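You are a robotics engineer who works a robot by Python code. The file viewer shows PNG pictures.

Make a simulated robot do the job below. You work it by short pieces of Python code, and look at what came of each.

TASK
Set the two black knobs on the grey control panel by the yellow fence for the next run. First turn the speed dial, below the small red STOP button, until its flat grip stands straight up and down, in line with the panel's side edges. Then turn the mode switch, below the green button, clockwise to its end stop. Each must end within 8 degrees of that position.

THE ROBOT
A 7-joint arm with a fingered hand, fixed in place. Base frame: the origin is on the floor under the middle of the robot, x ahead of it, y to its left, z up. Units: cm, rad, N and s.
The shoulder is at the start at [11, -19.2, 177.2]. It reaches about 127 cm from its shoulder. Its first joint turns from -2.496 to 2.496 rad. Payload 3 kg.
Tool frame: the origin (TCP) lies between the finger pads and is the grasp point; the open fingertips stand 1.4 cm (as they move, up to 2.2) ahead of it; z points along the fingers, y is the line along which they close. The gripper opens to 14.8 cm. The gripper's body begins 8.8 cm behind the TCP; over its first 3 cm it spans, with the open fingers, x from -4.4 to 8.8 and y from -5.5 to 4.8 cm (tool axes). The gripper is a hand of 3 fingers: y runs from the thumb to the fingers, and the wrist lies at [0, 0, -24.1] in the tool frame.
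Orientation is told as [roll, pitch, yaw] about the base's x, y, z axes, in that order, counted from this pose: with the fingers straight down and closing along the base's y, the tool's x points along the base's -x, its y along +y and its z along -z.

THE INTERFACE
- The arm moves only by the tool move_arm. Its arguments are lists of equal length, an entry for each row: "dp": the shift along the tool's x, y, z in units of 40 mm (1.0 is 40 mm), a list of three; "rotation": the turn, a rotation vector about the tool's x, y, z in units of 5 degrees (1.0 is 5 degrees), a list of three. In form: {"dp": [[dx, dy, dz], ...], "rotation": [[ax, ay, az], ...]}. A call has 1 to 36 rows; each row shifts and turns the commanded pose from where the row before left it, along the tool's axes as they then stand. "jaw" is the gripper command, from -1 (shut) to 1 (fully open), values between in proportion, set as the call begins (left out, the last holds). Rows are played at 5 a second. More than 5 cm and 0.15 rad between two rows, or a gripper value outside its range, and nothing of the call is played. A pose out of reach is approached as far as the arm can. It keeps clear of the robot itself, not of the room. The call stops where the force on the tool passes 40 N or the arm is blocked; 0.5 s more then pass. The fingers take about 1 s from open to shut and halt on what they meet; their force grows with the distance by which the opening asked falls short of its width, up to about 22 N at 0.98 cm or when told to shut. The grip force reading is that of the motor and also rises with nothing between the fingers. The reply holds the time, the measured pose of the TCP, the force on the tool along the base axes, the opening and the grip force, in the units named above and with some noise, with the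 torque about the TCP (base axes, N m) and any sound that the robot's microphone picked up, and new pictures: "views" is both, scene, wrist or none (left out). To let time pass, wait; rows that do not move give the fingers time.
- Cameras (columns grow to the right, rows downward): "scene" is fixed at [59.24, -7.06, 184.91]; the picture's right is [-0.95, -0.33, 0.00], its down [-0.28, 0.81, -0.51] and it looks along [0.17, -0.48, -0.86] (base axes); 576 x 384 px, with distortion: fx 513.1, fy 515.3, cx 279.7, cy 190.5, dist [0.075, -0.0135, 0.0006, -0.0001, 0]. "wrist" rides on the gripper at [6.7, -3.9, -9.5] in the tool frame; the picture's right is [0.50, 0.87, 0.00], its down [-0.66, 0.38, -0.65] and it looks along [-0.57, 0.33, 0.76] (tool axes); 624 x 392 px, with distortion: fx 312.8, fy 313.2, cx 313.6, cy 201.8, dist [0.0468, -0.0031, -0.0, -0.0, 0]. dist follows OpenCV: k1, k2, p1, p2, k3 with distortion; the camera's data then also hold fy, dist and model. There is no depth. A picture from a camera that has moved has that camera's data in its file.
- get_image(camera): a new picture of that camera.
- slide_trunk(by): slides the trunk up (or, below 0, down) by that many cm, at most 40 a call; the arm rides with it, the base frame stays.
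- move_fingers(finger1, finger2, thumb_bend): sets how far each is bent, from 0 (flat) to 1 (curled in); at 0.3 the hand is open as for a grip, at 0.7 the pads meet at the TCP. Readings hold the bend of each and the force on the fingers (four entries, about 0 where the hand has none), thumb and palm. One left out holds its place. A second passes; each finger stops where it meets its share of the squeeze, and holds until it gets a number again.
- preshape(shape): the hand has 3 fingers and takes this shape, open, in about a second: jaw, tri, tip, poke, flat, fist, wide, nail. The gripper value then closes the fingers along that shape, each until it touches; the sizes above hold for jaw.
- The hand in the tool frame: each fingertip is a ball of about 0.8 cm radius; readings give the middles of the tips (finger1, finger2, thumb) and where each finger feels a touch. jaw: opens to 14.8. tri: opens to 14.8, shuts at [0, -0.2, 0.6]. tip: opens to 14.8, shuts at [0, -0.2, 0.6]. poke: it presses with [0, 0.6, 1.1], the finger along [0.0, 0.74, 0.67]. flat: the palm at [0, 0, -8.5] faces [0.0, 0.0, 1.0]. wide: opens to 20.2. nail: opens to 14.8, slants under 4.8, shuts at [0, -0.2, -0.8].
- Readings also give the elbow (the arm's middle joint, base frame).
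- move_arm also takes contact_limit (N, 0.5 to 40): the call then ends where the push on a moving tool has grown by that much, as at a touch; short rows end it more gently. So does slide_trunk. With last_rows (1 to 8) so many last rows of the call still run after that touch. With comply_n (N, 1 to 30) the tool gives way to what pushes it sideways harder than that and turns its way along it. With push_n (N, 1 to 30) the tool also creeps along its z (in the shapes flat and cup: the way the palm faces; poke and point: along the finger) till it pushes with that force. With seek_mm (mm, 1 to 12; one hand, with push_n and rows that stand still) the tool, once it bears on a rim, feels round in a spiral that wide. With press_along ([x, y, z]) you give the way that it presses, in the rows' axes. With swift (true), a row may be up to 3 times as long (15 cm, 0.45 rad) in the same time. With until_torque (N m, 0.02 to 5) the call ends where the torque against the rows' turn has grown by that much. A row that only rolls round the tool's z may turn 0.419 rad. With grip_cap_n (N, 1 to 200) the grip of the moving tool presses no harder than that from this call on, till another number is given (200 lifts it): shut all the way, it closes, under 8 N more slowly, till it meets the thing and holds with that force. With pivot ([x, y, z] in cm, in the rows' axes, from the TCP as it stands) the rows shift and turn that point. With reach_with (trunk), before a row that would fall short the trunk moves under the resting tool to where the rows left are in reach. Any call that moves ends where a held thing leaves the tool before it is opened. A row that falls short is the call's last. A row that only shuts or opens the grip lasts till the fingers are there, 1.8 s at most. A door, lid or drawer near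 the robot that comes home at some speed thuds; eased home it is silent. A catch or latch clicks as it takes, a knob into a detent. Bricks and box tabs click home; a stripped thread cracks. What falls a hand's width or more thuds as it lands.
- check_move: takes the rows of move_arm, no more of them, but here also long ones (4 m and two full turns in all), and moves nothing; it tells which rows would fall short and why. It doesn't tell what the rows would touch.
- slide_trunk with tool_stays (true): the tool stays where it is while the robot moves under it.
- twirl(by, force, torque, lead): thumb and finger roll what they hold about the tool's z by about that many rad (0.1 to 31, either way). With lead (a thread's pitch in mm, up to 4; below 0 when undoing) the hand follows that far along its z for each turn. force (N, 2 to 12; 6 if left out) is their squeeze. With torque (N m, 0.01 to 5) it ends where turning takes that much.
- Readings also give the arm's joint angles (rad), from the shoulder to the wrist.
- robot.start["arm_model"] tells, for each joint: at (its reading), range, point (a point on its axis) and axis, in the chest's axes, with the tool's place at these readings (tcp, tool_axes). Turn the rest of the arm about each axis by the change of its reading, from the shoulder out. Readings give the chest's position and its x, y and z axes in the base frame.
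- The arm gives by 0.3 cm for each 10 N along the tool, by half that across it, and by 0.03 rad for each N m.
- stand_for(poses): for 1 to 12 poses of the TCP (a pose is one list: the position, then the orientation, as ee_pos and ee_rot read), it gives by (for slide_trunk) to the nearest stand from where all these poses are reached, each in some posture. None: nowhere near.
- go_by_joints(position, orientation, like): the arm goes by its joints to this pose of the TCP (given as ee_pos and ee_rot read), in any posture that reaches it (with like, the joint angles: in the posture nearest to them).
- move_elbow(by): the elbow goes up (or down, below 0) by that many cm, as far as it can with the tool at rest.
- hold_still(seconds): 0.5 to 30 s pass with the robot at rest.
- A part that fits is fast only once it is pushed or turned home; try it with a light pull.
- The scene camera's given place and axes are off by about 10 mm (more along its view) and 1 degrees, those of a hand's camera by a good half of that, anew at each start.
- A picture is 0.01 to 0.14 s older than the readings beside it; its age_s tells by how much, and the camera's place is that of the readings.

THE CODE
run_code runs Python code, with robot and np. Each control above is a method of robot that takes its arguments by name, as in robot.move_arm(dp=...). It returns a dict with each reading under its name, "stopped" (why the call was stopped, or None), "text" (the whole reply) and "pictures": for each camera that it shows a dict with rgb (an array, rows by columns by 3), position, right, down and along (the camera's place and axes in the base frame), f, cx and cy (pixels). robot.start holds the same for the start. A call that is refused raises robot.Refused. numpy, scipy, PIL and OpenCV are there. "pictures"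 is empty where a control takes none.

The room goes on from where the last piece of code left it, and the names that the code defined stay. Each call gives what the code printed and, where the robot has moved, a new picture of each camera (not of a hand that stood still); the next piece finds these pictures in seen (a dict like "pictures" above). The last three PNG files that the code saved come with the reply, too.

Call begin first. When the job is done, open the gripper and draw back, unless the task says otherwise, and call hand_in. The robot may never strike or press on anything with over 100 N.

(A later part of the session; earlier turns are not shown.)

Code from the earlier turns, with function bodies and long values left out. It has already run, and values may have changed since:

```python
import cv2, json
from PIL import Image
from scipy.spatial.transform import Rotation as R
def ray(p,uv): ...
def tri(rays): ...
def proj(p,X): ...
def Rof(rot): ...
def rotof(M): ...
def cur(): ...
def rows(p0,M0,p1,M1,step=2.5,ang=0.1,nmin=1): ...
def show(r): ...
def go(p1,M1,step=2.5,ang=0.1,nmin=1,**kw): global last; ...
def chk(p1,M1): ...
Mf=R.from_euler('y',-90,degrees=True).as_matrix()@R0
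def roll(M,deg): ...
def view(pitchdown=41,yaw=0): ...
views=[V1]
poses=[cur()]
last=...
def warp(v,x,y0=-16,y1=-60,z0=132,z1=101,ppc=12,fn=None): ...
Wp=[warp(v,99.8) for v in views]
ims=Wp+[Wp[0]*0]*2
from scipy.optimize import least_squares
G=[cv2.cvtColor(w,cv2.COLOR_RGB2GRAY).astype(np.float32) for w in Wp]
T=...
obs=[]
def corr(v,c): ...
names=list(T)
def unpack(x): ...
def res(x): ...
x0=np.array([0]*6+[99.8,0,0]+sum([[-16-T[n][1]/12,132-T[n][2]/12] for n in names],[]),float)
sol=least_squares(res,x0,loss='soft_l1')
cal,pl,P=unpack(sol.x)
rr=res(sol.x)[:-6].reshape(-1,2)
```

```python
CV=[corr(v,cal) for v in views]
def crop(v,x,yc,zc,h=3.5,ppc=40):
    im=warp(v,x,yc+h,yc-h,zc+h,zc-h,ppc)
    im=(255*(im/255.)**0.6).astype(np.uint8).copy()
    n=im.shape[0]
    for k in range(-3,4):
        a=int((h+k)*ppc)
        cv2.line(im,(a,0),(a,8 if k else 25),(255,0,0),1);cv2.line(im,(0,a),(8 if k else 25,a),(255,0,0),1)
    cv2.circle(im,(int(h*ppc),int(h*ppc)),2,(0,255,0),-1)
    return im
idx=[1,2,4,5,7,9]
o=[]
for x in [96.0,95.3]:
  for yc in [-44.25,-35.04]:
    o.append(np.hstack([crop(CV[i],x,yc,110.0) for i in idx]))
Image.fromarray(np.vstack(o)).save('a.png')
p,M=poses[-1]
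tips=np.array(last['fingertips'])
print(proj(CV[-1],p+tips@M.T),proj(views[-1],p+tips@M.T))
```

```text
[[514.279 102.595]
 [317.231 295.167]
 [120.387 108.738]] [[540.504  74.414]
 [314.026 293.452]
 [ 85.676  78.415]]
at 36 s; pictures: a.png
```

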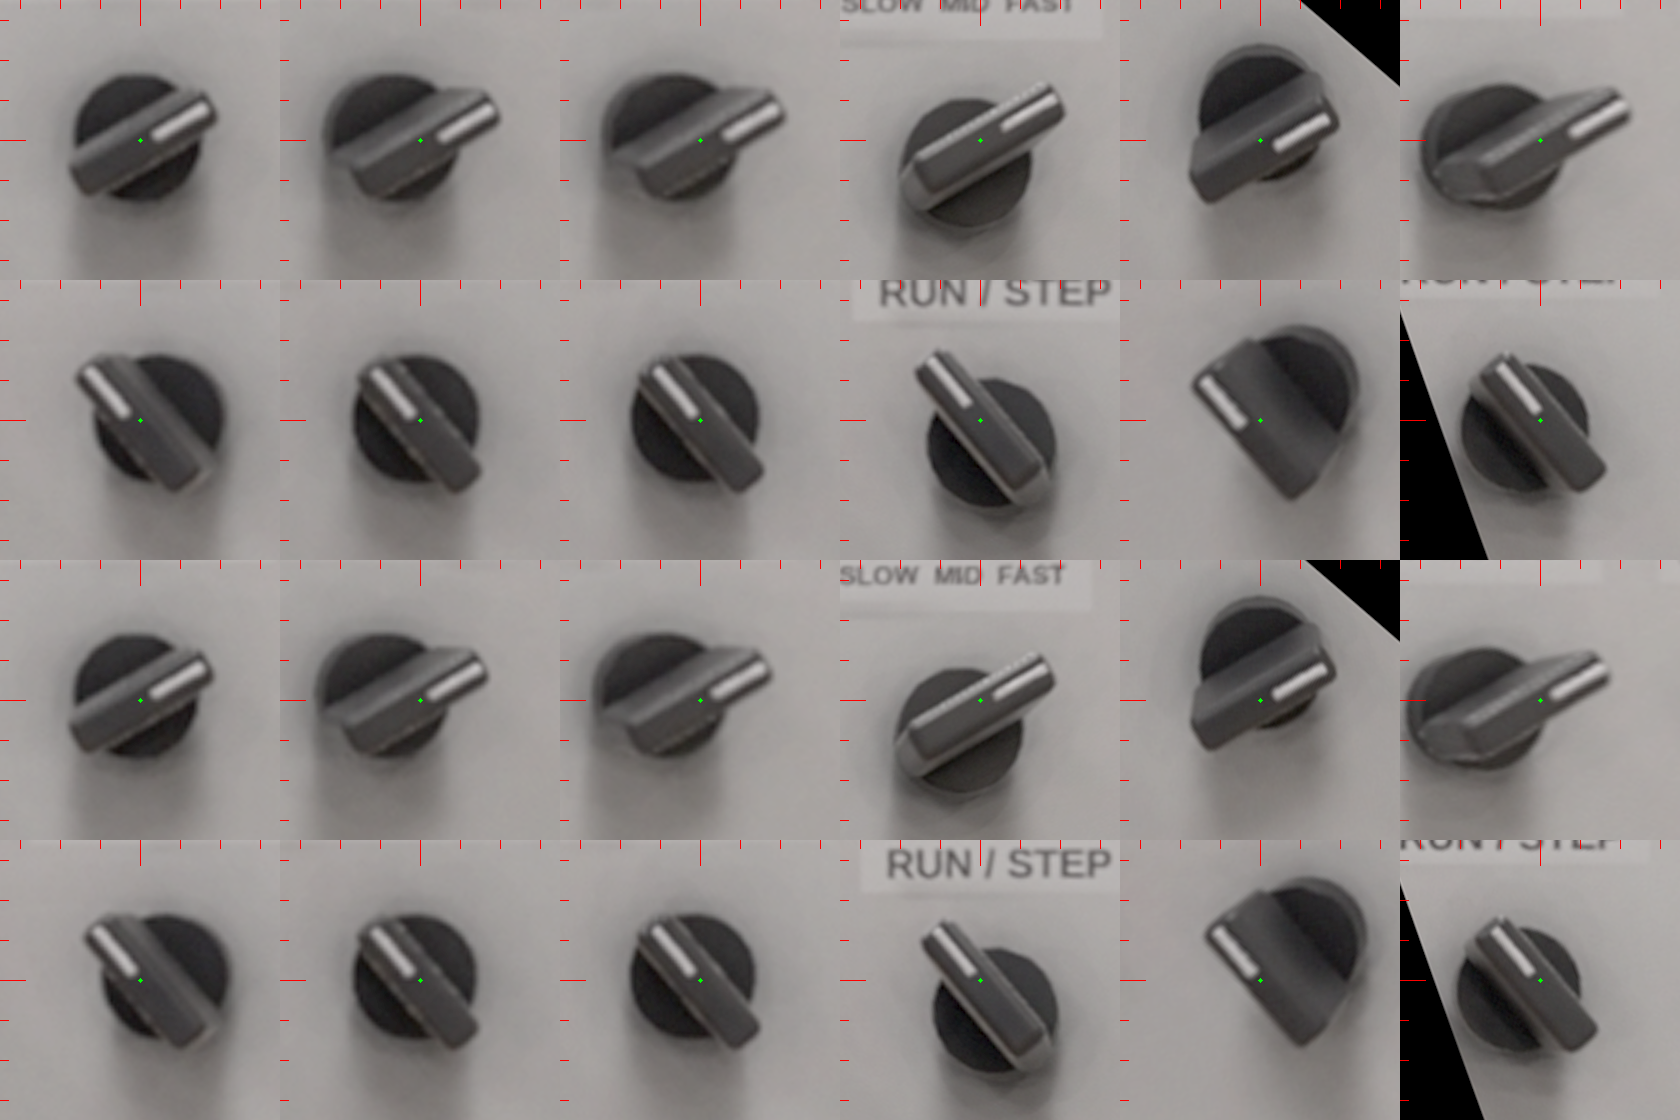

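```python
def mark(v,x,yc,zc,h=2.5,ppc=40):
    im=warp(v,x,yc+h,yc-h,zc+h,zc-h,ppc);g=cv2.GaussianBlur(cv2.cvtColor(im,cv2.COLOR_RGB2GRAY),(0,0),1).astype(float)
    dark=(g<np.percentile(g,85)*0.55).astype(np.uint8)
    best=None
    n,lab,st,ce=cv2.connectedComponentsWithStats(1-dark,connectivity=4)
    for j in range(1,n):
        a=st[j,4]
        x_,y_,w_,h_=st[j,:4]
        if 150<a<1800 and x_>0 and y_>0 and x_+w_<g.shape[1] and y_+h_<g.shape[0]:
            if best is None or g[lab==j].max()>g[lab==best].max(): best=j
    if best is None: return None
    m=lab==best;thr=(g[m].max()+np.median(g[dark>0]))/2
    yy,xx=np.nonzero(m&(g>thr));w=g[yy,xx]-thr
    c=np.array([np.average(xx,weights=w),np.average(yy,weights=w)])
    ev,evec=np.linalg.eigh(np.cov(np.stack([xx,yy]),aweights=w));d=evec[:,1]
    ang=np.degrees(np.arctan2(d[0],-d[1]));ang=(ang+90)%180-90
    return np.array([x,yc+h-c[0]/ppc,zc+h-c[1]/ppc]),ang
for yc in [-44.25,-35.04]:
    rs=[]
    for i,v in enumerate(CV):
        m=mark(v,95.0,yc,110.0)
        if m is None: continue
        print(i,m);d=m[0]-v['position'];rs.append((v['position'],d/np.linalg.norm(d)))
    print(tri(rs))
def res2(x):
    c,pl,P=unpack(x[:-1]);r=[]
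    cv=[corr(v,c) for v in views]
    for w in cv: w['f']*=1+x[-1];w['fy']*=1+x[-1]
    for n,i,uv in obs: r+=list(proj(cv[i],P[n])[0]-uv)
    return np.array(r+list(c[:3]/0.6*0.5)+list(c[3:]/0.01*0.5))
s2=least_squares(res2,np.r_[sol.x,0],loss='soft_l1');print(s2.x[:9],s2.x[-1],s2.cost,sol.cost,unpack(s2.x[:-1])[2])
```

```text
0 (array([ 95.   , -45.135, 110.6  ]), np.float64(60.13785972058707))
1 (array([ 95.  , -45.2 , 110.55]), np.float64(59.910557946238356))
3 (array([ 95.   , -45.213, 110.489]), np.float64(59.8582602840068))
7 (array([ 95.   , -45.245, 110.627]), np.float64(60.43669505437603))
(array([ 95.284, -45.219, 110.527]), [0.08, 0.01, 0.05, 0.05])
2 (array([ 95.   , -34.351, 110.724]), np.float64(-40.18250513173692))
4 (array([ 95.   , -34.362, 110.758]), np.float64(-39.7980630075906))
7 (array([ 95.   , -34.534, 110.825]), np.float64(-39.746462568769346))
9 (array([ 95.   , -34.308, 110.692]), np.float64(-39.98551834018272))
(array([ 95.33 , -34.379, 110.72 ]), [0.02, 0.02, 0.02, 0.01])
[-0.259 -0.37  -1.041  0.008  0.006  0.009 98.75   0.002 -0.003] -0.014223261202620354 9.763817991146702 10.460470436735458 {'reset': array([ 98.722, -25.699, 127.332]), 'start': array([ 98.707, -35.035, 127.372]), 'stop': array([ 98.694, -44.238, 127.302]), 'trays': array([ 98.679, -53.541, 127.389]), 'power': array([ 98.757, -25.748, 115.107]), 'mode': array([ 98.743, -35.045, 115.068]), 'speed': array([ 98.729, -44.262, 115.068]), 'lamp': array([ 98.716, -53.526, 114.643]), 'screw': array([ 98.797, -20.623, 103.734])}
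at 36 s; pictures: none, as the robot has not moved
```

```python
SP=np.array([95.3,-44.27,109.96]);MO=np.array([95.3,-35.05,109.94])
go([86,SP[1],SP[2]],roll(Mf,60))
Z=[[0,0,0]]
for j in [-0.2,-0.5,-0.65,-0.8,-0.9,-0.5]:
    last=robot.move_arm(dp=Z*4,rotation=Z*4,jaw=j)
    print(j,last['grip_width'],last['bend'],last['fingertips'],last['finger_force'],last['ee_pos'])
print(last['text'])
```

```text
{'stopped': None, 'clock': 39.1, 'ee_pos': [86.07, -44.19, 109.87], 'ee_rot': [1.566, -0.523, -1.566], 'wrist_force': [0.3, 1.4, 0.1], 'wrist_torque': [0.0, 0.0, 0.0], 'grip_width': 14.78, 'finger_force': 0.0, 'bend': [0.3, 0.3, 0.3], 'finger forces': [0.1, 0.0, 0.0, 0.0, 0.0, 0.0], 'joint angles': [0.684, 0.077, -0.171, 0.44, 0.808, -0.279, -1.532], 'elbow': [37.24, -29.53, 100.96]}
-0.2 5.85 [0.54, 0.54, 0.54] [[3.28, 1.95, 0.63], [-3.19, 1.8, 0.6], [0.03, -3.75, 0.57]] 0.0 [86.08, -44.19, 109.87]
-0.5 3.64 [0.6, 0.61, 0.6] [[2.2, 1.28, 0.54], [-2.18, 1.32, 0.42], [0.03, -2.73, 0.65]] 0.0 [86.08, -44.2, 109.87]
-0.65 2.61 [0.63, 0.63, 0.62] [[1.82, 0.99, 0.56], [-1.78, 1.02, 0.62], [-0.03, -2.02, 0.58]] 0.1 [86.08, -44.19, 109.86]
-0.8 1.61 [0.67, 0.67, 0.65] [[1.28, 0.71, 0.57], [-1.38, 0.73, 0.59], [0.02, -1.47, 0.52]] 0.1 [86.08, -44.19, 109.87]
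-0.9 0.9 [0.68, 0.68, 0.67] [[0.97, 0.52, 0.65], [-1.02, 0.63, 0.64], [0.0, -1.16, 0.48]] 0.1 [86.08, -44.19, 109.87]
-0.5 3.62 [0.6, 0.6, 0.6] [[2.28, 1.26, 0.61], [-2.17, 1.33, 0.62], [-0.02, -2.74, 0.66]] 0.1 [86.08, -44.19, 109.87]
clock: 49.3
ee_pos: [86.08, -44.19, 109.87]
ee_rot: [1.566, -0.523, -1.566]
wrist_force: [-0.4, 0.0, 0.5]
mean force: [-0.1, 0.13, 0.13]
wrist_torque: [0.06, 0.05, -0.01]
grip_width: 3.62
finger_force: 0.1
shape: jaw
bend: [0.6, 0.6, 0.6]
finger forces: [0.0, 0.1, 0.0, 0.0, 0.1, 0.0]
fingertips: [[2.28, 1.26, 0.61], [-2.17, 1.33, 0.62], [-0.02, -2.74, 0.66]]
joint angles: [0.684, 0.077, -0.171, 0.44, 0.808, -0.279, -1.532]
elbow: [37.24, -29.53, 100.96]
joints allow a turn about the tool's z of: [5.061, -4.887]
trunk travel left (down, up): [-69.0, 20.0]
chest position: [0.14, -0.24, 148.64]
chest axes: [[1.0, 0.0, -0.0013], [0.0, 1.0, 0.0018], [0.0013, -0.0018, 1.0]]
at 49 s; pictures: scene, wrist
```

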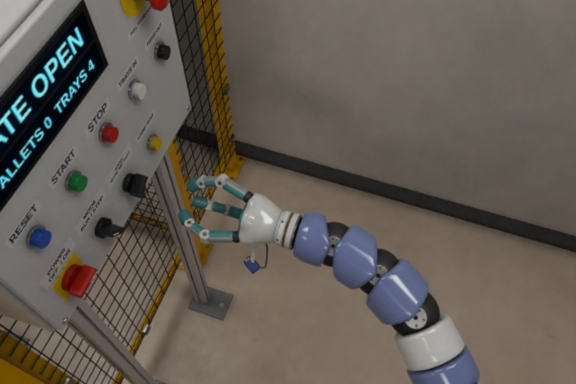

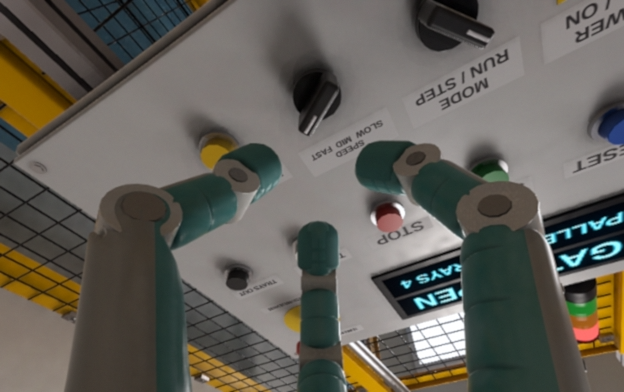

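```python
def rollang():
    M=cur()[1];D=Mf.T@M;return np.degrees(np.arctan2(D[1,0],D[0,0])),np.degrees(D[:2,2])
go([90,SP[1],SP[2]],roll(Mf,60),step=1,jaw=-0.3)
print(rollang())
for sg in [-1,1]:
  for k in range(3):
    last=robot.move_arm(dp=Z*8,rotation=[[0,0,0.5*sg]]*8)
    print(last['ee_pos'],rollang(),last['joint angles'],last['wrist_torque'])
last=robot.hold_still(seconds=0.5);show(last)
v=corr(robot.get_image(camera='wrist')['pictures']['wrist'],cal)
im=cv2.resize(v['rgb'],None,fx=2,fy=2,interpolation=cv2.INTER_CUBIC)
p,M=cur()
for q in [SP,MO]+list(p+np.array(last['fingertips'])@M.T):
    u=proj(v,q)[0]*2+0.5;cv2.circle(im,(int(u[0]),int(u[1])),3,(255,0,0),-1)
Image.fromarray(im).save('a.png')
```

```text
{'stopped': None, 'clock': 50.6, 'ee_pos': [89.9, -44.35, 110.04], 'ee_rot': [1.568, -0.523, -1.566], 'wrist_force': [0.8, 0.1, -0.4], 'wrist_torque': [0.01, 0.0, 0.02], 'grip_width': 5.03, 'finger_force': 0.0, 'bend': [0.56, 0.56, 0.56], 'finger forces': [0.0, 0.0, 0.0, 0.1, 0.0, 0.0], 'joint angles': [0.663, 0.108, -0.166, 0.403, 0.82, -0.253, -1.552], 'elbow': [40.02, -30.57, 102.01]}
(np.float64(60.03402213861955), array([0.139, 0.195]))
[89.84, -44.37, 110.11] (np.float64(40.267217791560356), array([0.067, 0.024])) [0.578, 0.112, -0.082, 0.407, 0.885, -0.23, -1.805] [0.01, -0.04, 0.03]
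[89.82, -44.37, 110.22] (np.float64(20.155727734392954), array([0.174, 0.031])) [0.475, 0.115, 0.019, 0.407, 0.956, -0.204, -2.042] [0.01, 0.0, -0.04]
[89.97, -44.47, 110.24] (np.float64(0.14224505804514712), array([-0.073, -0.115])) [0.375, 0.115, 0.117, 0.403, 1.037, -0.173, -2.297] [0.04, 0.0, 0.02]
[90.01, -44.44, 110.2] (np.float64(19.92610944430251), array([-0.141, -0.254])) [0.475, 0.115, 0.017, 0.405, 0.969, -0.201, -2.063] [-0.02, -0.01, -0.02]
[89.91, -44.34, 110.25] (np.float64(39.80889656207141), array([ 0.029, -0.047])) [0.564, 0.112, -0.07, 0.407, 0.89, -0.227, -1.792] [-0.03, -0.03, 0.0]
[90.03, -44.4, 110.07] (np.float64(60.09112656305331), array([-0.159, -0.264])) [0.668, 0.106, -0.173, 0.401, 0.817, -0.25, -1.564] [0.03, -0.03, 0.0]
{'stopped': None, 'clock': 63.9, 'ee_pos': [90.03, -44.42, 110.07], 'ee_rot': [1.574, -0.522, -1.577], 'wrist_force': [0.9, 0.0, 0.0], 'wrist_torque': [0.06, -0.04, 0.01], 'grip_width': 5.03, 'finger_force': 0.0, 'bend': [0.56, 0.56, 0.56], 'finger forces': [0.0, 0.0, 0.0, 0.1, 0.0, 0.0], 'joint angles': [0.668, 0.106, -0.175, 0.401, 0.817, -0.25, -1.566], 'elbow': [40.16, -30.7, 102.31]}
at 64 s; pictures: scene, wrist, a.png
```

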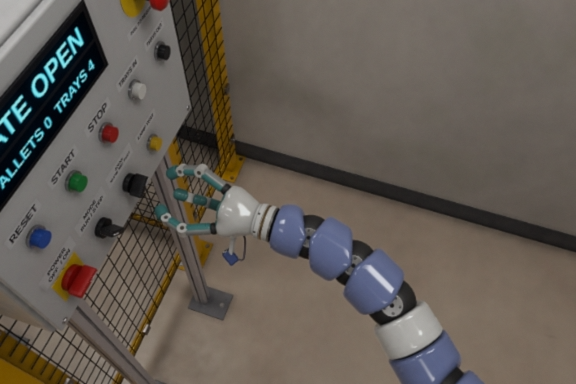

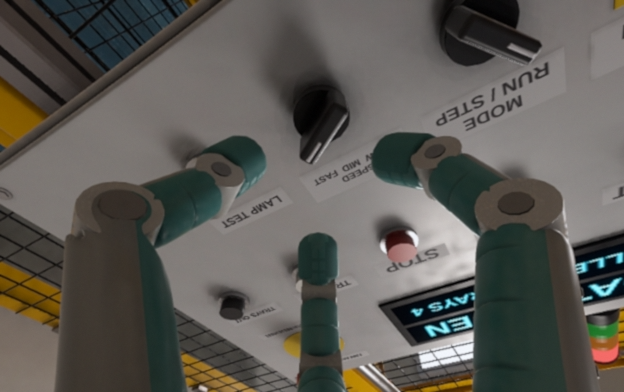

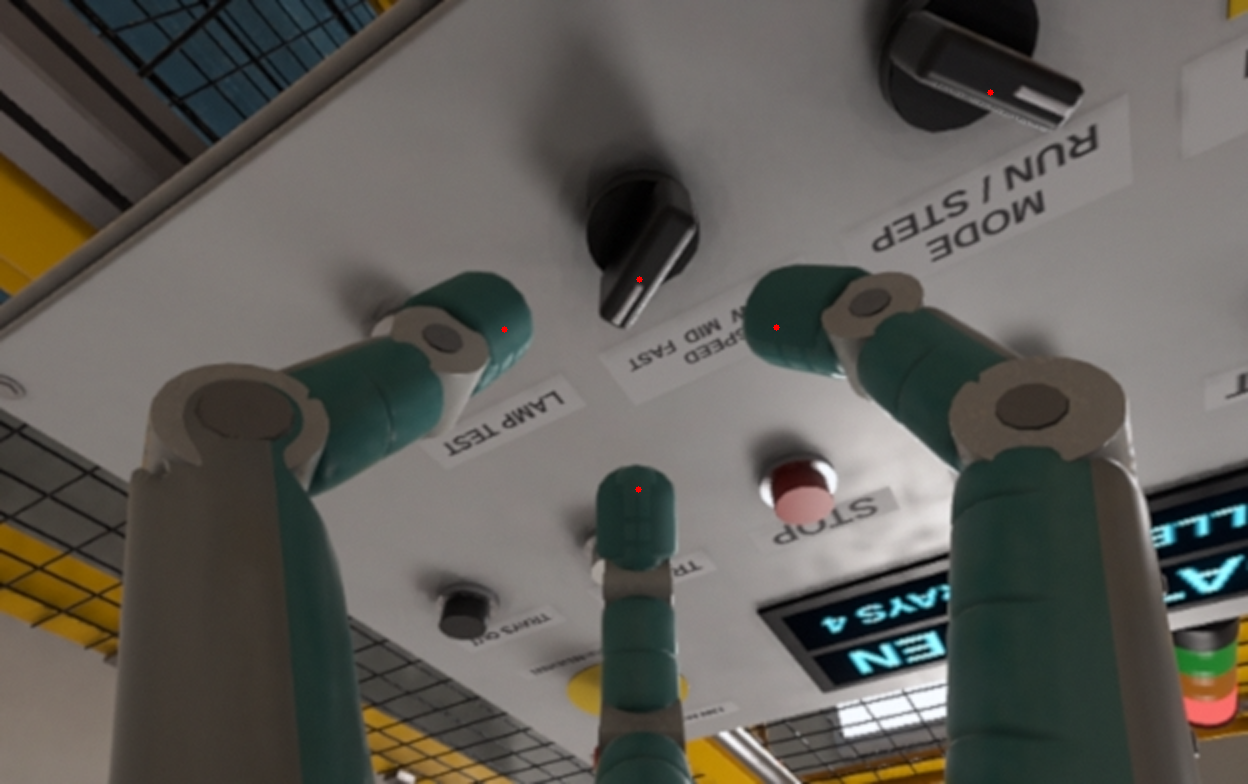

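```python
def grab():
    global last
    last=robot.hold_still(seconds=0.5)
    v=robot.get_image(camera='wrist')['pictures']['wrist'];views.append(v);poses.append(cur());return v
grab()
go([92.5,SP[1],SP[2]],roll(Mf,60),step=0.7,contact_limit=4)
grab()
CV=[corr(v,cal) for v in views]
Image.fromarray(np.vstack([np.hstack([crop(CV[i],95.3,SP[1],SP[2],ppc=60) for i in (-2,-1)]+[crop(CV[-2],95.3,MO[1],MO[2],ppc=60)]),np.pad(np.hstack([warp(CV[i],98.75) for i in (-2,-1)]),((0,0),(0,1260-1056),(0,0)))])).save('a.png')
```

```text
{'stopped': None, 'clock': 65.9, 'ee_pos': [92.43, -44.3, 109.94], 'ee_rot': [1.566, -0.524, -1.564], 'wrist_force': [-0.3, 0.1, 0.7], 'wrist_torque': [-0.01, -0.05, -0.03], 'grip_width': 5.03, 'finger_force': 0.1, 'bend': [0.56, 0.56, 0.56], 'finger forces': [0.0, 0.0, 0.0, 0.0, 0.0, 0.0], 'joint angles': [0.656, 0.127, -0.169, 0.377, 0.829, -0.236, -1.581], 'elbow': [42.14, -30.87, 102.95]}
at 66 s; pictures: scene, wrist, a.png
```

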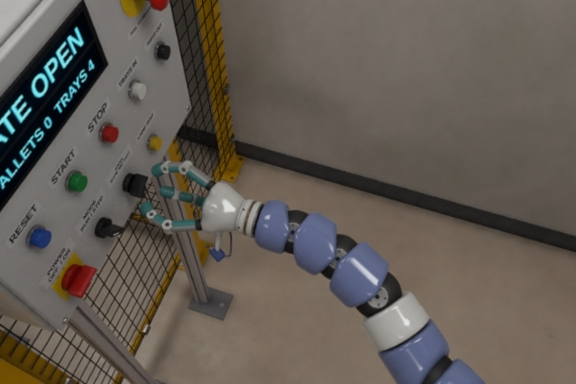

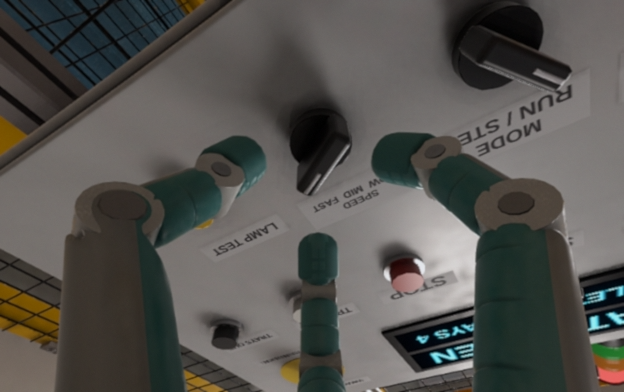

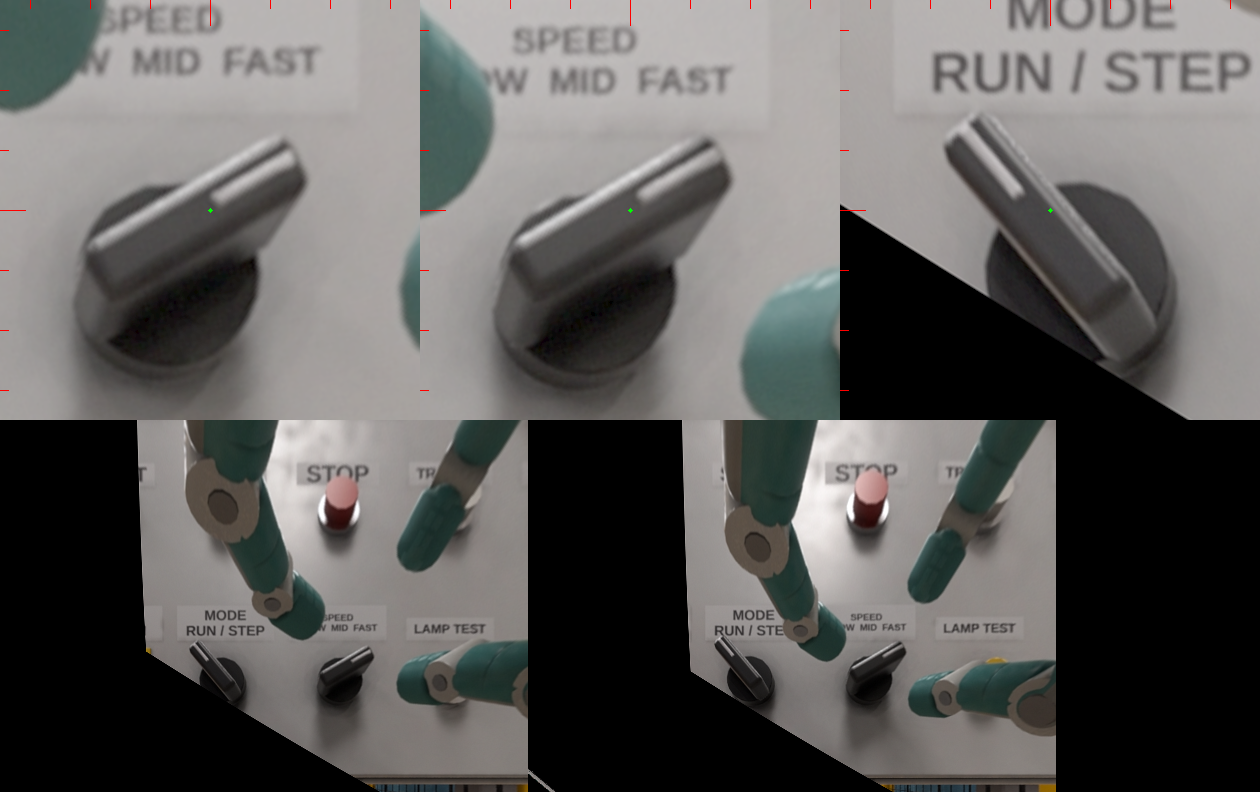

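```python
SP=np.array([95.3,-44.12,109.9]);MO=np.array([95.3,-34.92,109.9])
go([95.8,SP[1],SP[2]],roll(Mf,60),step=0.5,contact_limit=3)
print(last['text'])
```

```text
{'stopped': None, 'clock': 68.3, 'ee_pos': [95.79, -43.94, 110.16], 'ee_rot': [1.578, -0.529, -1.571], 'wrist_force': [-0.5, -0.9, 0.5], 'wrist_torque': [0.01, 0.03, 0.01], 'grip_width': 5.03, 'finger_force': 0.1, 'bend': [0.56, 0.56, 0.56], 'finger forces': [0.0, 0.0, 0.1, 0.0, 0.1, 0.0], 'joint angles': [0.637, 0.154, -0.166, 0.342, 0.883, -0.208, -1.639], 'elbow': [44.51, -32.07, 103.85]}
clock: 68.3
ee_pos: [95.79, -43.94, 110.16]
ee_rot: [1.578, -0.529, -1.571]
wrist_force: [-0.5, -0.9, 0.5]
wrist_torque: [0.01, 0.03, 0.01]
grip_width: 5.03
finger_force: 0.1
shape: jaw
bend: [0.56, 0.56, 0.56]
finger forces: [0.0, 0.0, 0.1, 0.0, 0.1, 0.0]
fingertips: [[2.84, 1.62, 0.56], [-2.95, 1.66, 0.6], [-0.01, -3.32, 0.61]]
joint angles: [0.637, 0.154, -0.166, 0.342, 0.883, -0.208, -1.639]
elbow: [44.51, -32.07, 103.85]
joints allow a turn about the tool's z of: [5.236, -1.571]
trunk travel left (down, up): [-69.0, 20.0]
chest position: [0.27, -0.24, 148.79]
chest axes: [[1.0, 0.0, -0.0016], [0.0, 1.0, 0.0019], [0.0016, -0.0019, 1.0]]
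at 68 s; pictures: scene, wrist
```

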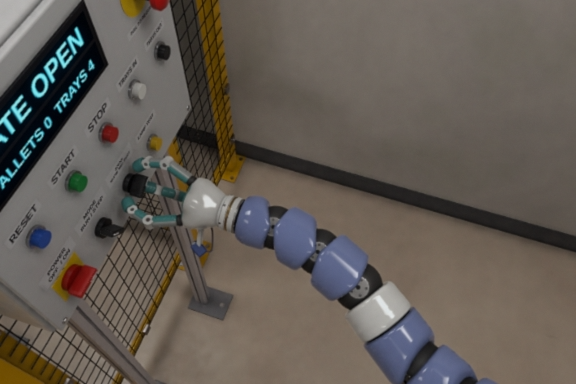

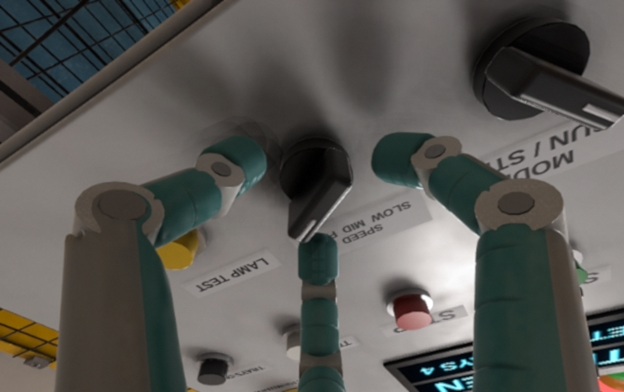

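```python
last=robot.hold_still(seconds=0.5);print(last['ee_pos'])
go([95.8,SP[1]-0.03,SP[2]],roll(Mf,60),step=0.2,nmin=3)
last=robot.hold_still(seconds=0.5);print(last['ee_pos'],rollang())
last=robot.move_arm(dp=Z*10,rotation=Z*10,jaw=-1,grip_cap_n=7)
print(last['text'])
```

```text
[95.79, -43.9, 110.11]
{'stopped': None, 'clock': 69.8, 'ee_pos': [95.87, -44.19, 109.79], 'ee_rot': [1.573, -0.52, -1.567], 'wrist_force': [0.4, -1.1, 0.4], 'wrist_torque': [0.03, 0.04, 0.03], 'grip_width': 5.03, 'finger_force': 0.0, 'bend': [0.56, 0.56, 0.56], 'finger forces': [0.0, 0.0, 0.0, 0.0, 0.0, 0.0], 'joint angles': [0.642, 0.155, -0.166, 0.34, 0.885, -0.208, -1.632], 'elbow': [44.85, -31.84, 103.85]}
[95.87, -44.22, 109.78] (np.float64(60.20601661936774), array([-0.11,  0.28]))
clock: 74.1
ee_pos: [95.81, -44.22, 109.98]
ee_rot: [1.577, -0.517, -1.57]
wrist_force: [1.4, -0.6, 2.7]
mean force: [0.95, -0.31, 1.46]
wrist_torque: [0.01, 0.0, -0.02]
grip_width: 1.98
finger_force: 7.0
shape: jaw
bend: [0.63, 0.62, 0.68]
finger forces: [4.6, 5.6, 0.0, 0.1, 6.4, 0.0]
fingertips: [[1.95, 1.2, 0.6], [-1.95, 1.21, 0.47], [0.02, -0.95, 0.57]]
touch: [[1.91, 0.64, 0.44], [-1.86, 0.66, 0.48], [-0.1, -0.39, 0.45]]
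joint angles: [0.642, 0.155, -0.166, 0.34, 0.883, -0.209, -1.628]
elbow: [44.61, -32.19, 104.11]
joints allow a turn about the tool's z of: [5.236, -1.571]
trunk travel left (down, up): [-69.0, 20.0]
chest position: [0.25, -0.23, 148.79]
chest axes: [[1.0, 0.0, -0.0015], [0.0, 1.0, 0.0018], [0.0015, -0.0018, 1.0]]
at 74 s; pictures: scene, wrist
```

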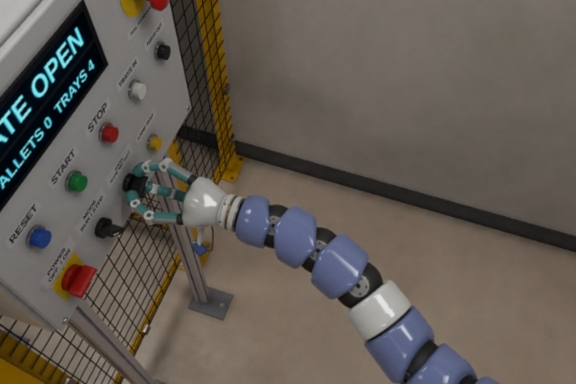

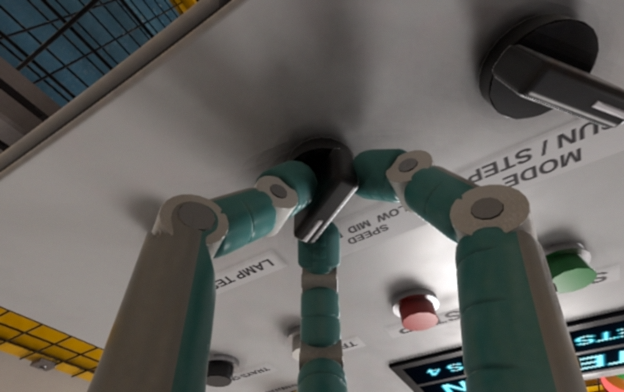

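```python
def brief(r):
    print(r['stopped'],r['ee_pos'],round(rollang()[0],1),'F',r['wrist_force'],'T',r['wrist_torque'],'ff',r['finger forces'],'tips',r['fingertips'],'touch',r.get('touch'),[l for l in r['text'].split('\n') if 'sound' in l or 'heard' in l or 'click' in l])
last=robot.move_arm(dp=Z*3,rotation=Z*3,jaw=-1,grip_cap_n=11);brief(last)
for k in range(2):
    last=robot.move_arm(dp=Z*5,rotation=[[0,0,-0.4]]*5,until_torque=0.5);brief(last)
    if last['stopped']:break
v=corr(robot.get_image(camera='wrist')['pictures']['wrist'],cal)
Image.fromarray(crop(v,95.3,SP[1],SP[2],ppc=80)).save('a.png')
```

```text
None [95.84, -44.22, 110.0] 60.4 F [2.0, -1.3, 3.5] T [0.08, 0.0, 0.0] ff [7.1, 8.6, 0.1, 0.0, 11.4, 0.0] tips [[1.85, 1.2, 0.48], [-1.95, 1.21, 0.47], [0.02, -0.95, 0.57]] touch [[1.78, 0.69, 0.54], [-1.73, 0.71, 0.53], [0.0, -0.49, 0.49]] []
None [95.85, -44.13, 110.02] 50.2 F [-0.4, 1.7, 5.4] T [0.07, -0.02, -0.03] ff [8.7, 9.2, 0.0, 0.0, 11.3, 0.1] tips [[1.85, 1.2, 0.48], [-2.07, 1.14, 0.52], [0.02, -0.95, 0.57]] touch [[1.91, 0.62, 0.43], [-1.82, 0.66, 0.5], [0.0, -0.41, 0.45]] []
None [95.87, -44.13, 110.05] 40.4 F [-1.6, 2.8, 7.5] T [0.03, -0.02, 0.04] ff [8.3, 10.5, 0.0, 0.0, 11.1, 0.0] tips [[1.85, 1.2, 0.48], [-2.07, 1.14, 0.52], [0.02, -0.95, 0.57]] touch [[1.74, 0.67, 0.46], [-1.83, 0.64, 0.51], [-0.02, -0.39, 0.6]] []
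at 78 s; pictures: scene, wrist, a.png
```

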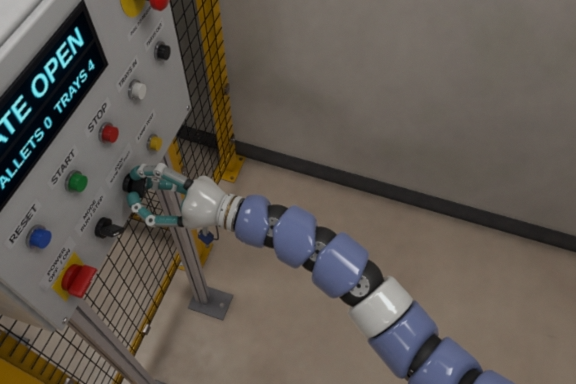

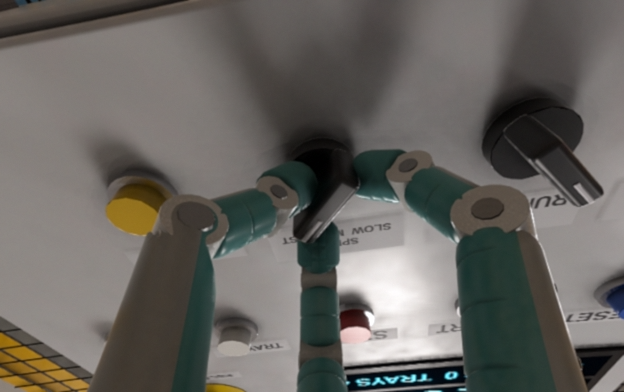

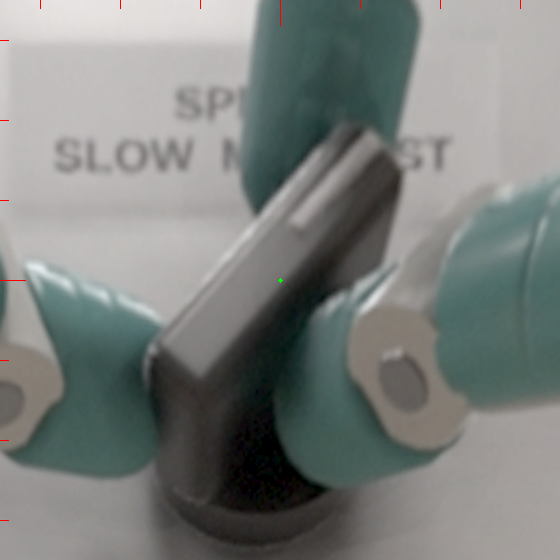

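```python
def turn(deg,n=5,**kw):
    global last
    p,M=cur();F=M.T@np.array(last['wrist_force']);F[2]=0
    d=np.clip(F*0.013,-0.15,0.15) if np.linalg.norm(F)>2 else np.zeros(3)
    last=robot.move_arm(dp=[(d/4/n).tolist()]*n,rotation=[[0,0,deg/5/n]]*n,**kw);brief(last)
for k in range(4):
    a=rollang()[0]
    turn(-a/(4-k),until_torque=0.5)
    if last['stopped']:break
print(last['text'])
v=corr(robot.get_image(camera='wrist')['pictures']['wrist'],cal)
Image.fromarray(crop(v,95.3,SP[1],SP[2],ppc=80)).save('a.png')
```

```text
None [95.85, -44.09, 110.07] 30.3 F [0.9, 0.9, 6.9] T [0.02, 0.02, -0.01] ff [7.4, 9.3, 0.0, 0.1, 11.2, 0.0] tips [[1.85, 1.2, 0.48], [-2.07, 1.14, 0.52], [0.02, -0.95, 0.57]] touch [[1.87, 0.67, 0.52], [-1.81, 0.61, 0.52], [0.0, -0.55, 0.48]] []
None [95.75, -44.03, 110.18] 20.2 F [1.6, 3.4, 5.3] T [0.05, -0.06, -0.02] ff [7.5, 9.1, 0.0, 0.0, 11.1, 0.0] tips [[1.85, 1.2, 0.48], [-1.92, 1.1, 0.43], [0.02, -0.95, 0.57]] touch [[1.93, 0.59, 0.44], [-1.79, 0.68, 0.46], [-0.04, -0.53, 0.47]] []
None [95.79, -44.13, 110.13] 10.0 F [0.5, 0.9, 4.6] T [-0.01, -0.01, 0.01] ff [6.8, 9.3, 0.1, 0.0, 12.8, 0.1] tips [[1.99, 1.01, 0.5], [-1.92, 1.1, 0.43], [0.02, -0.95, 0.57]] touch [[1.79, 0.54, 0.54], [-1.81, 0.55, 0.45], [0.03, -0.46, 0.45]] []
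None [95.83, -43.95, 110.14] 0.2 F [-0.3, 0.4, 4.7] T [0.04, 0.01, -0.02] ff [6.8, 8.1, 0.1, 0.0, 13.8, 0.0] tips [[1.79, 1.11, 0.56], [-1.92, 1.1, 0.43], [0.0, -1.12, 0.57]] touch [[1.67, 0.57, 0.52], [-1.83, 0.64, 0.5], [0.0, -0.4, 0.67]] ['heard: click']
clock: 84.7
ee_pos: [95.83, -43.95, 110.14]
ee_rot: [1.88, -1.567, -1.877]
wrist_force: [-0.3, 0.4, 4.7]
wrist_torque: [0.04, 0.01, -0.02]
grip_width: 1.91
finger_force: 10.8
shape: jaw
bend: [0.63, 0.63, 0.68]
finger forces: [6.8, 8.1, 0.1, 0.0, 13.8, 0.0]
fingertips: [[1.79, 1.11, 0.56], [-1.92, 1.1, 0.43], [0.0, -1.12, 0.57]]
touch: [[1.67, 0.57, 0.52], [-1.83, 0.64, 0.5], [0.0, -0.4, 0.67]]
joint angles: [0.365, 0.161, 0.063, 0.346, 1.077, -0.162, -2.47]
elbow: [43.35, -35.39, 103.63]
joints allow a turn about the tool's z of: [6.109, -0.524]
trunk travel left (down, up): [-69.0, 20.0]
chest position: [0.09, -0.17, 148.94]
chest axes: [[1.0, -0.0001, -0.0011], [0.0001, 1.0, 0.0017], [0.0011, -0.0017, 1.0]]
heard: click
at 85 s; pictures: scene, wrist, a.png
```

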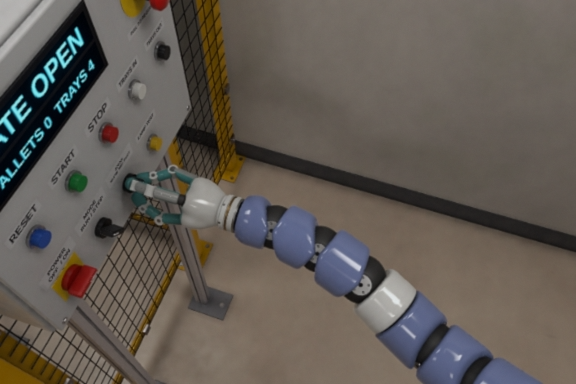

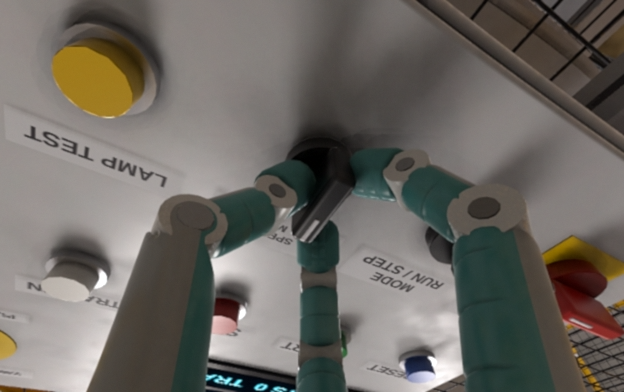

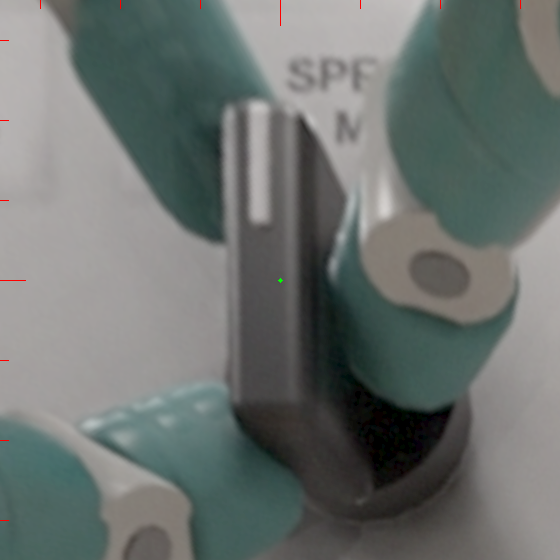

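```python
last=robot.move_arm(dp=Z*6,rotation=Z*6,jaw=-0.3);brief(last)
p,M=cur()
go([88,p[1],p[2]],M,step=0.8);brief(last)
v=corr(grab(),cal)
print(mark(v,95.3,SP[1],SP[2]),mark(v,95.3,MO[1],MO[2]))
Image.fromarray(np.hstack([crop(v,95.3,SP[1],SP[2],ppc=70),crop(v,95.3,MO[1],MO[2],ppc=70)])).save('a.png')
```

```text
None [95.81, -43.97, 110.13] -0.0 F [-0.4, 0.7, -0.3] T [-0.03, 0.01, 0.03] ff [0.0, 0.0, 0.1, 0.0, 0.1, 0.0] tips [[3.0, 1.67, 0.61], [-2.98, 1.69, 0.56], [0.06, -3.35, 0.65]] touch None []
{'stopped': None, 'clock': 89.9, 'ee_pos': [88.12, -44.29, 110.03], 'ee_rot': [-2.537, -1.572, 2.534], 'wrist_force': [-0.6, 0.5, 0.6], 'wrist_torque': [0.0, 0.01, -0.03], 'grip_width': 5.3, 'finger_force': 0.1, 'bend': [0.56, 0.56, 0.55], 'finger forces': [0.1, 0.0, 0.0, 0.0, 0.1, 0.0], 'joint angles': [0.421, 0.101, 0.091, 0.419, 1.016, -0.187, -2.316], 'elbow': [35.92, -35.79, 101.14]}
None [88.12, -44.29, 110.03] 0.0 F [-0.6, 0.5, 0.6] T [0.0, 0.01, -0.03] ff [0.1, 0.0, 0.0, 0.0, 0.1, 0.0] tips [[3.0, 1.67, 0.61], [-2.98, 1.69, 0.56], [0.06, -3.35, 0.65]] touch None []
None None
at 90 s; pictures: scene, wrist, a.png
```

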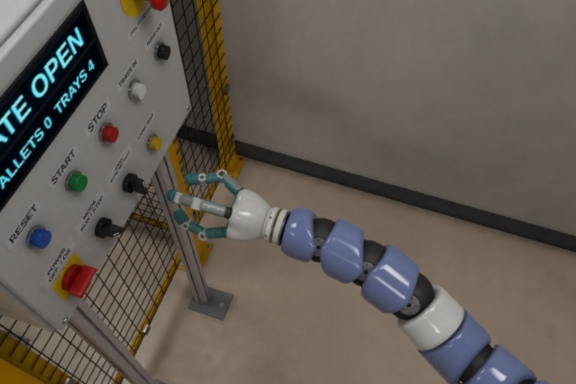

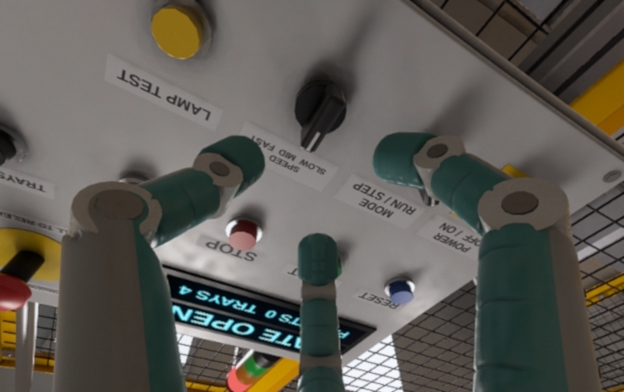

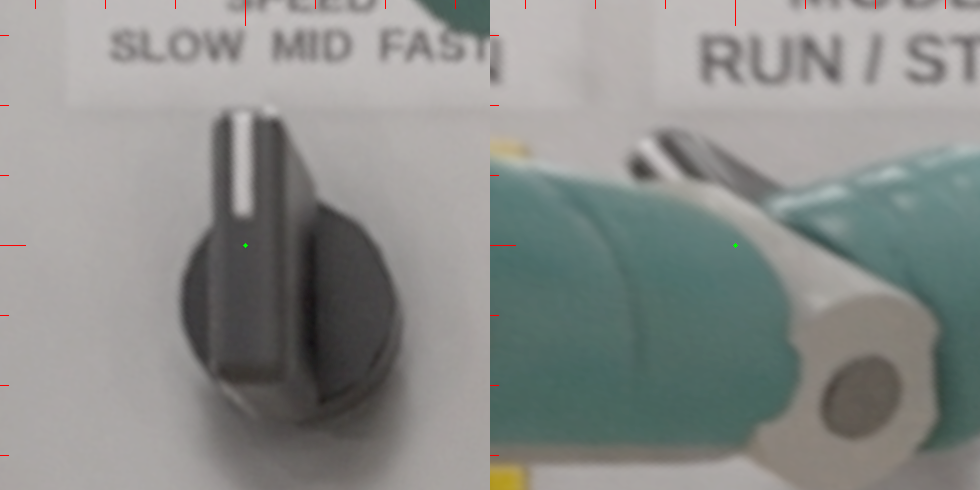

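```python
CV=[corr(v,cal) for v in views]
o=[np.hstack([crop(CV[i],x,-25.75,109.95,h=4,ppc=36) for i in [2,3,6,7,8]]) for x in (94.6,94.0)]
Image.fromarray(np.vstack(o)).save('a.png')
v=CV[-1];p,M=poses[-1]
for nm,uv,nrm in [('f1 dip',(435,150),[0.5,-0.866,0]),('f1 pip',(517,203),[0.5,-0.866,0]),('th dip',(220,168),[1,0,0]),('th pip',(122,205),[1,0,0])]:
    o,d=ray(v,uv);o=M.T@(o-p);d=M.T@d;nrm=np.array(nrm)
    q=o+d*(1.0-o@nrm)/(d@nrm)-nrm*1.0;print(nm,q,np.hypot(*q[:2]))
print(chk([88,MO[1],MO[2]],roll(Mf,-40)))
print(last['text'])
```

```text
f1 dip [ 4.255  2.457 -1.207] 4.913515774387174
f1 pip [ 5.1    2.945 -4.557] 5.888957270974457
th dip [ 0.    -4.533 -1.894] 4.533442183763846
th pip [ 0.    -6.275 -4.72 ] 6.274895295576995
every row is in reach
fingertips at the last pose, as now bent (base frame): [[88.5, -35.5, 106.6], [88.5, -31.6, 111.2], [88.5, -37.4, 112.2]]
clock: 90.4
ee_pos: [88.1, -44.31, 110.01]
ee_rot: [-2.85, -1.569, 2.851]
wrist_force: [0.1, 0.5, 0.1]
mean force: [-0.15, -0.51, 0.22]
wrist_torque: [0.02, 0.01, 0.0]
grip_width: 5.3
finger_force: 0.1
shape: jaw
bend: [0.56, 0.56, 0.55]
finger forces: [0.0, 0.0, 0.0, 0.0, 0.1, 0.0]
fingertips: [[3.0, 1.67, 0.61], [-2.98, 1.69, 0.56], [0.06, -3.35, 0.65]]
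joint angles: [0.421, 0.099, 0.093, 0.419, 1.019, -0.185, -2.32]
elbow: [36.02, -35.92, 101.23]
trunk travel left (down, up): [-69.1, 19.9]
chest position: [0.17, -0.25, 148.77]
chest axes: [[1.0, 0.0, -0.0013], [0.0, 1.0, 0.0019], [0.0013, -0.0019, 1.0]]
at 90 s; pictures: scene, wrist, a.png
```

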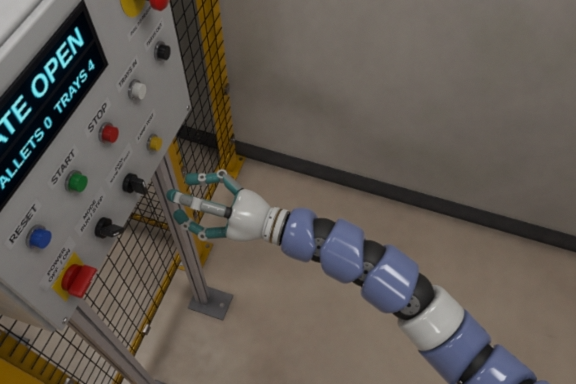

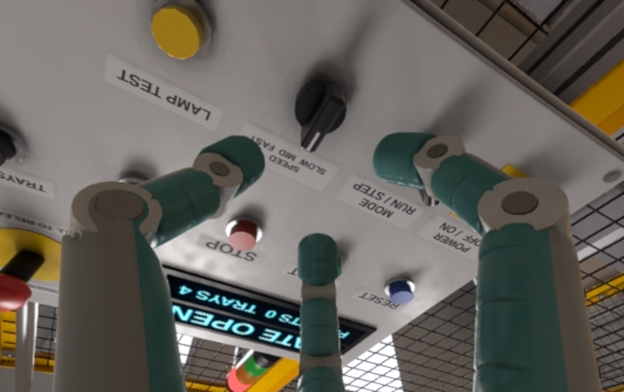

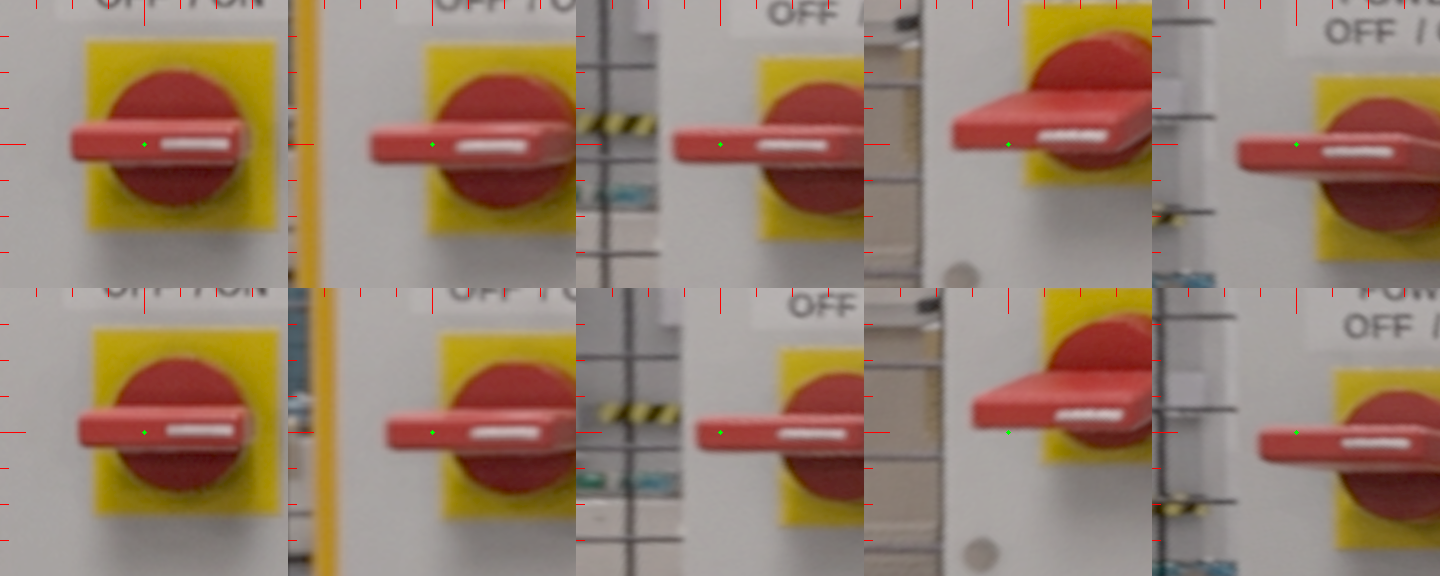

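```python
MO=np.array([95.3,-34.85,110.03])
go([88,MO[1],MO[2]],roll(Mf,-40),step=1.2,ang=0.07)
go([92.3,MO[1],MO[2]],roll(Mf,-40),step=0.7,contact_limit=4)
v=corr(grab(),cal);brief(last)
print(robot.check_move(dp=[[0,0,0.875]]+Z*20,rotation=Z+[[0,0,1]]*20)['text'])
Image.fromarray(crop(v,95.3,MO[1],MO[2],ppc=80)).save('a.png')
```

```text
{'stopped': None, 'clock': 93.1, 'ee_pos': [88.01, -34.82, 110.26], 'ee_rot': [-1.567, -0.873, 1.563], 'wrist_force': [0.4, -0.2, -0.4], 'wrist_torque': [0.01, 0.04, 0.02], 'grip_width': 5.3, 'finger_force': 0.2, 'bend': [0.56, 0.56, 0.55], 'finger forces': [0.0, 0.0, 0.0, 0.0, 0.0, 0.0], 'joint angles': [0.192, 0.068, 0.162, 0.454, 0.59, -0.15, -2.485], 'elbow': [34.96, -32.05, 100.91]}
{'stopped': None, 'clock': 95.2, 'ee_pos': [92.25, -34.85, 109.91], 'ee_rot': [-1.567, -0.873, 1.576], 'wrist_force': [-0.1, -0.2, 0.2], 'wrist_torque': [0.02, 0.0, 0.0], 'grip_width': 5.3, 'finger_force': 0.1, 'bend': [0.56, 0.56, 0.55], 'finger forces': [0.2, 0.1, 0.0, 0.0, 0.0, 0.0], 'joint angles': [0.105, 0.098, 0.206, 0.408, 0.661, -0.122, -2.494], 'elbow': [38.82, -33.13, 102.29]}
None [92.27, -34.83, 109.91] -40.0 F [1.1, 0.0, 0.3] T [0.01, -0.01, -0.04] ff [0.0, 0.0, 0.1, 0.1, 0.0, 0.0] tips [[3.0, 1.67, 0.61], [-2.98, 1.69, 0.56], [0.06, -3.35, 0.65]] touch None []
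every row is in reach
fingertips at the last pose, as now bent (base frame): [[96.3, -31.3, 109.9], [96.3, -36.5, 112.9], [96.3, -36.5, 107.0]]
at 96 s; pictures: scene, wrist, a.png
```

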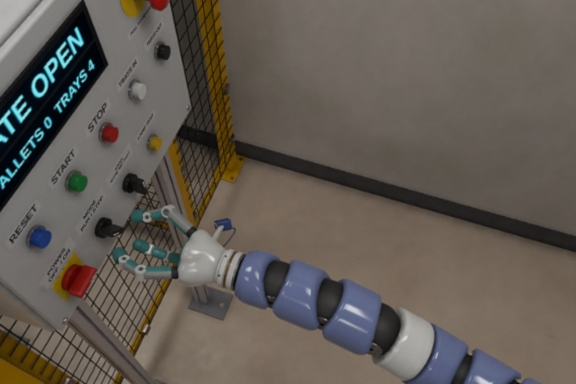

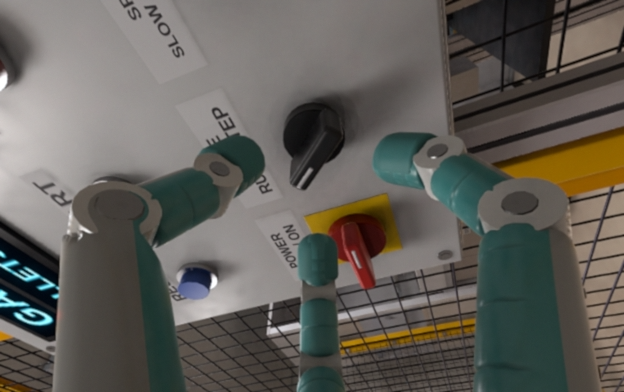

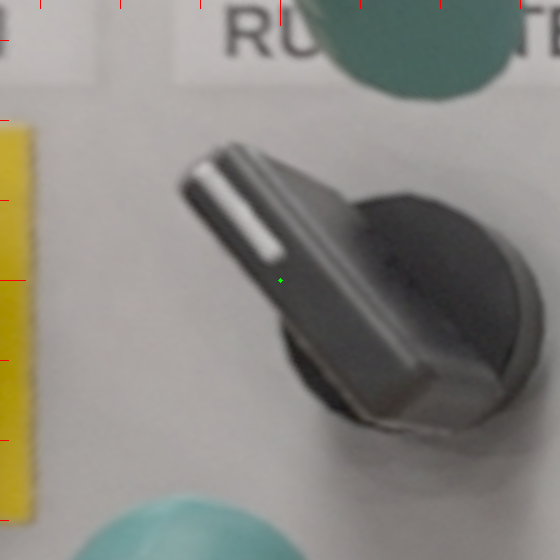

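```python
MO=np.array([95.3,-35.05,110.0])
go([95.8,MO[1],MO[2]],roll(Mf,-40),step=0.5,contact_limit=3)
v=corr(grab(),cal);brief(last)
Image.fromarray(crop(v,95.3,MO[1],MO[2],ppc=80)).save('a.png')
```

```text
{'stopped': None, 'clock': 97.8, 'ee_pos': [95.75, -34.89, 109.97], 'ee_rot': [-1.573, -0.866, 1.575], 'wrist_force': [0.3, 0.8, 0.0], 'wrist_torque': [-0.03, 0.01, 0.01], 'grip_width': 5.3, 'finger_force': 0.1, 'bend': [0.56, 0.56, 0.55], 'finger forces': [0.0, 0.1, 0.0, 0.1, 0.0, 0.1], 'joint angles': [0.054, 0.126, 0.213, 0.372, 0.717, -0.105, -2.566], 'elbow': [41.81, -32.68, 103.36]}
None [95.75, -34.92, 109.93] -40.4 F [-0.6, 0.1, 0.1] T [-0.01, 0.01, -0.02] ff [0.0, 0.0, 0.0, 0.0, 0.0, 0.0] tips [[3.0, 1.67, 0.61], [-2.98, 1.69, 0.56], [0.06, -3.35, 0.65]] touch None []
at 98 s; pictures: scene, wrist, a.png
```

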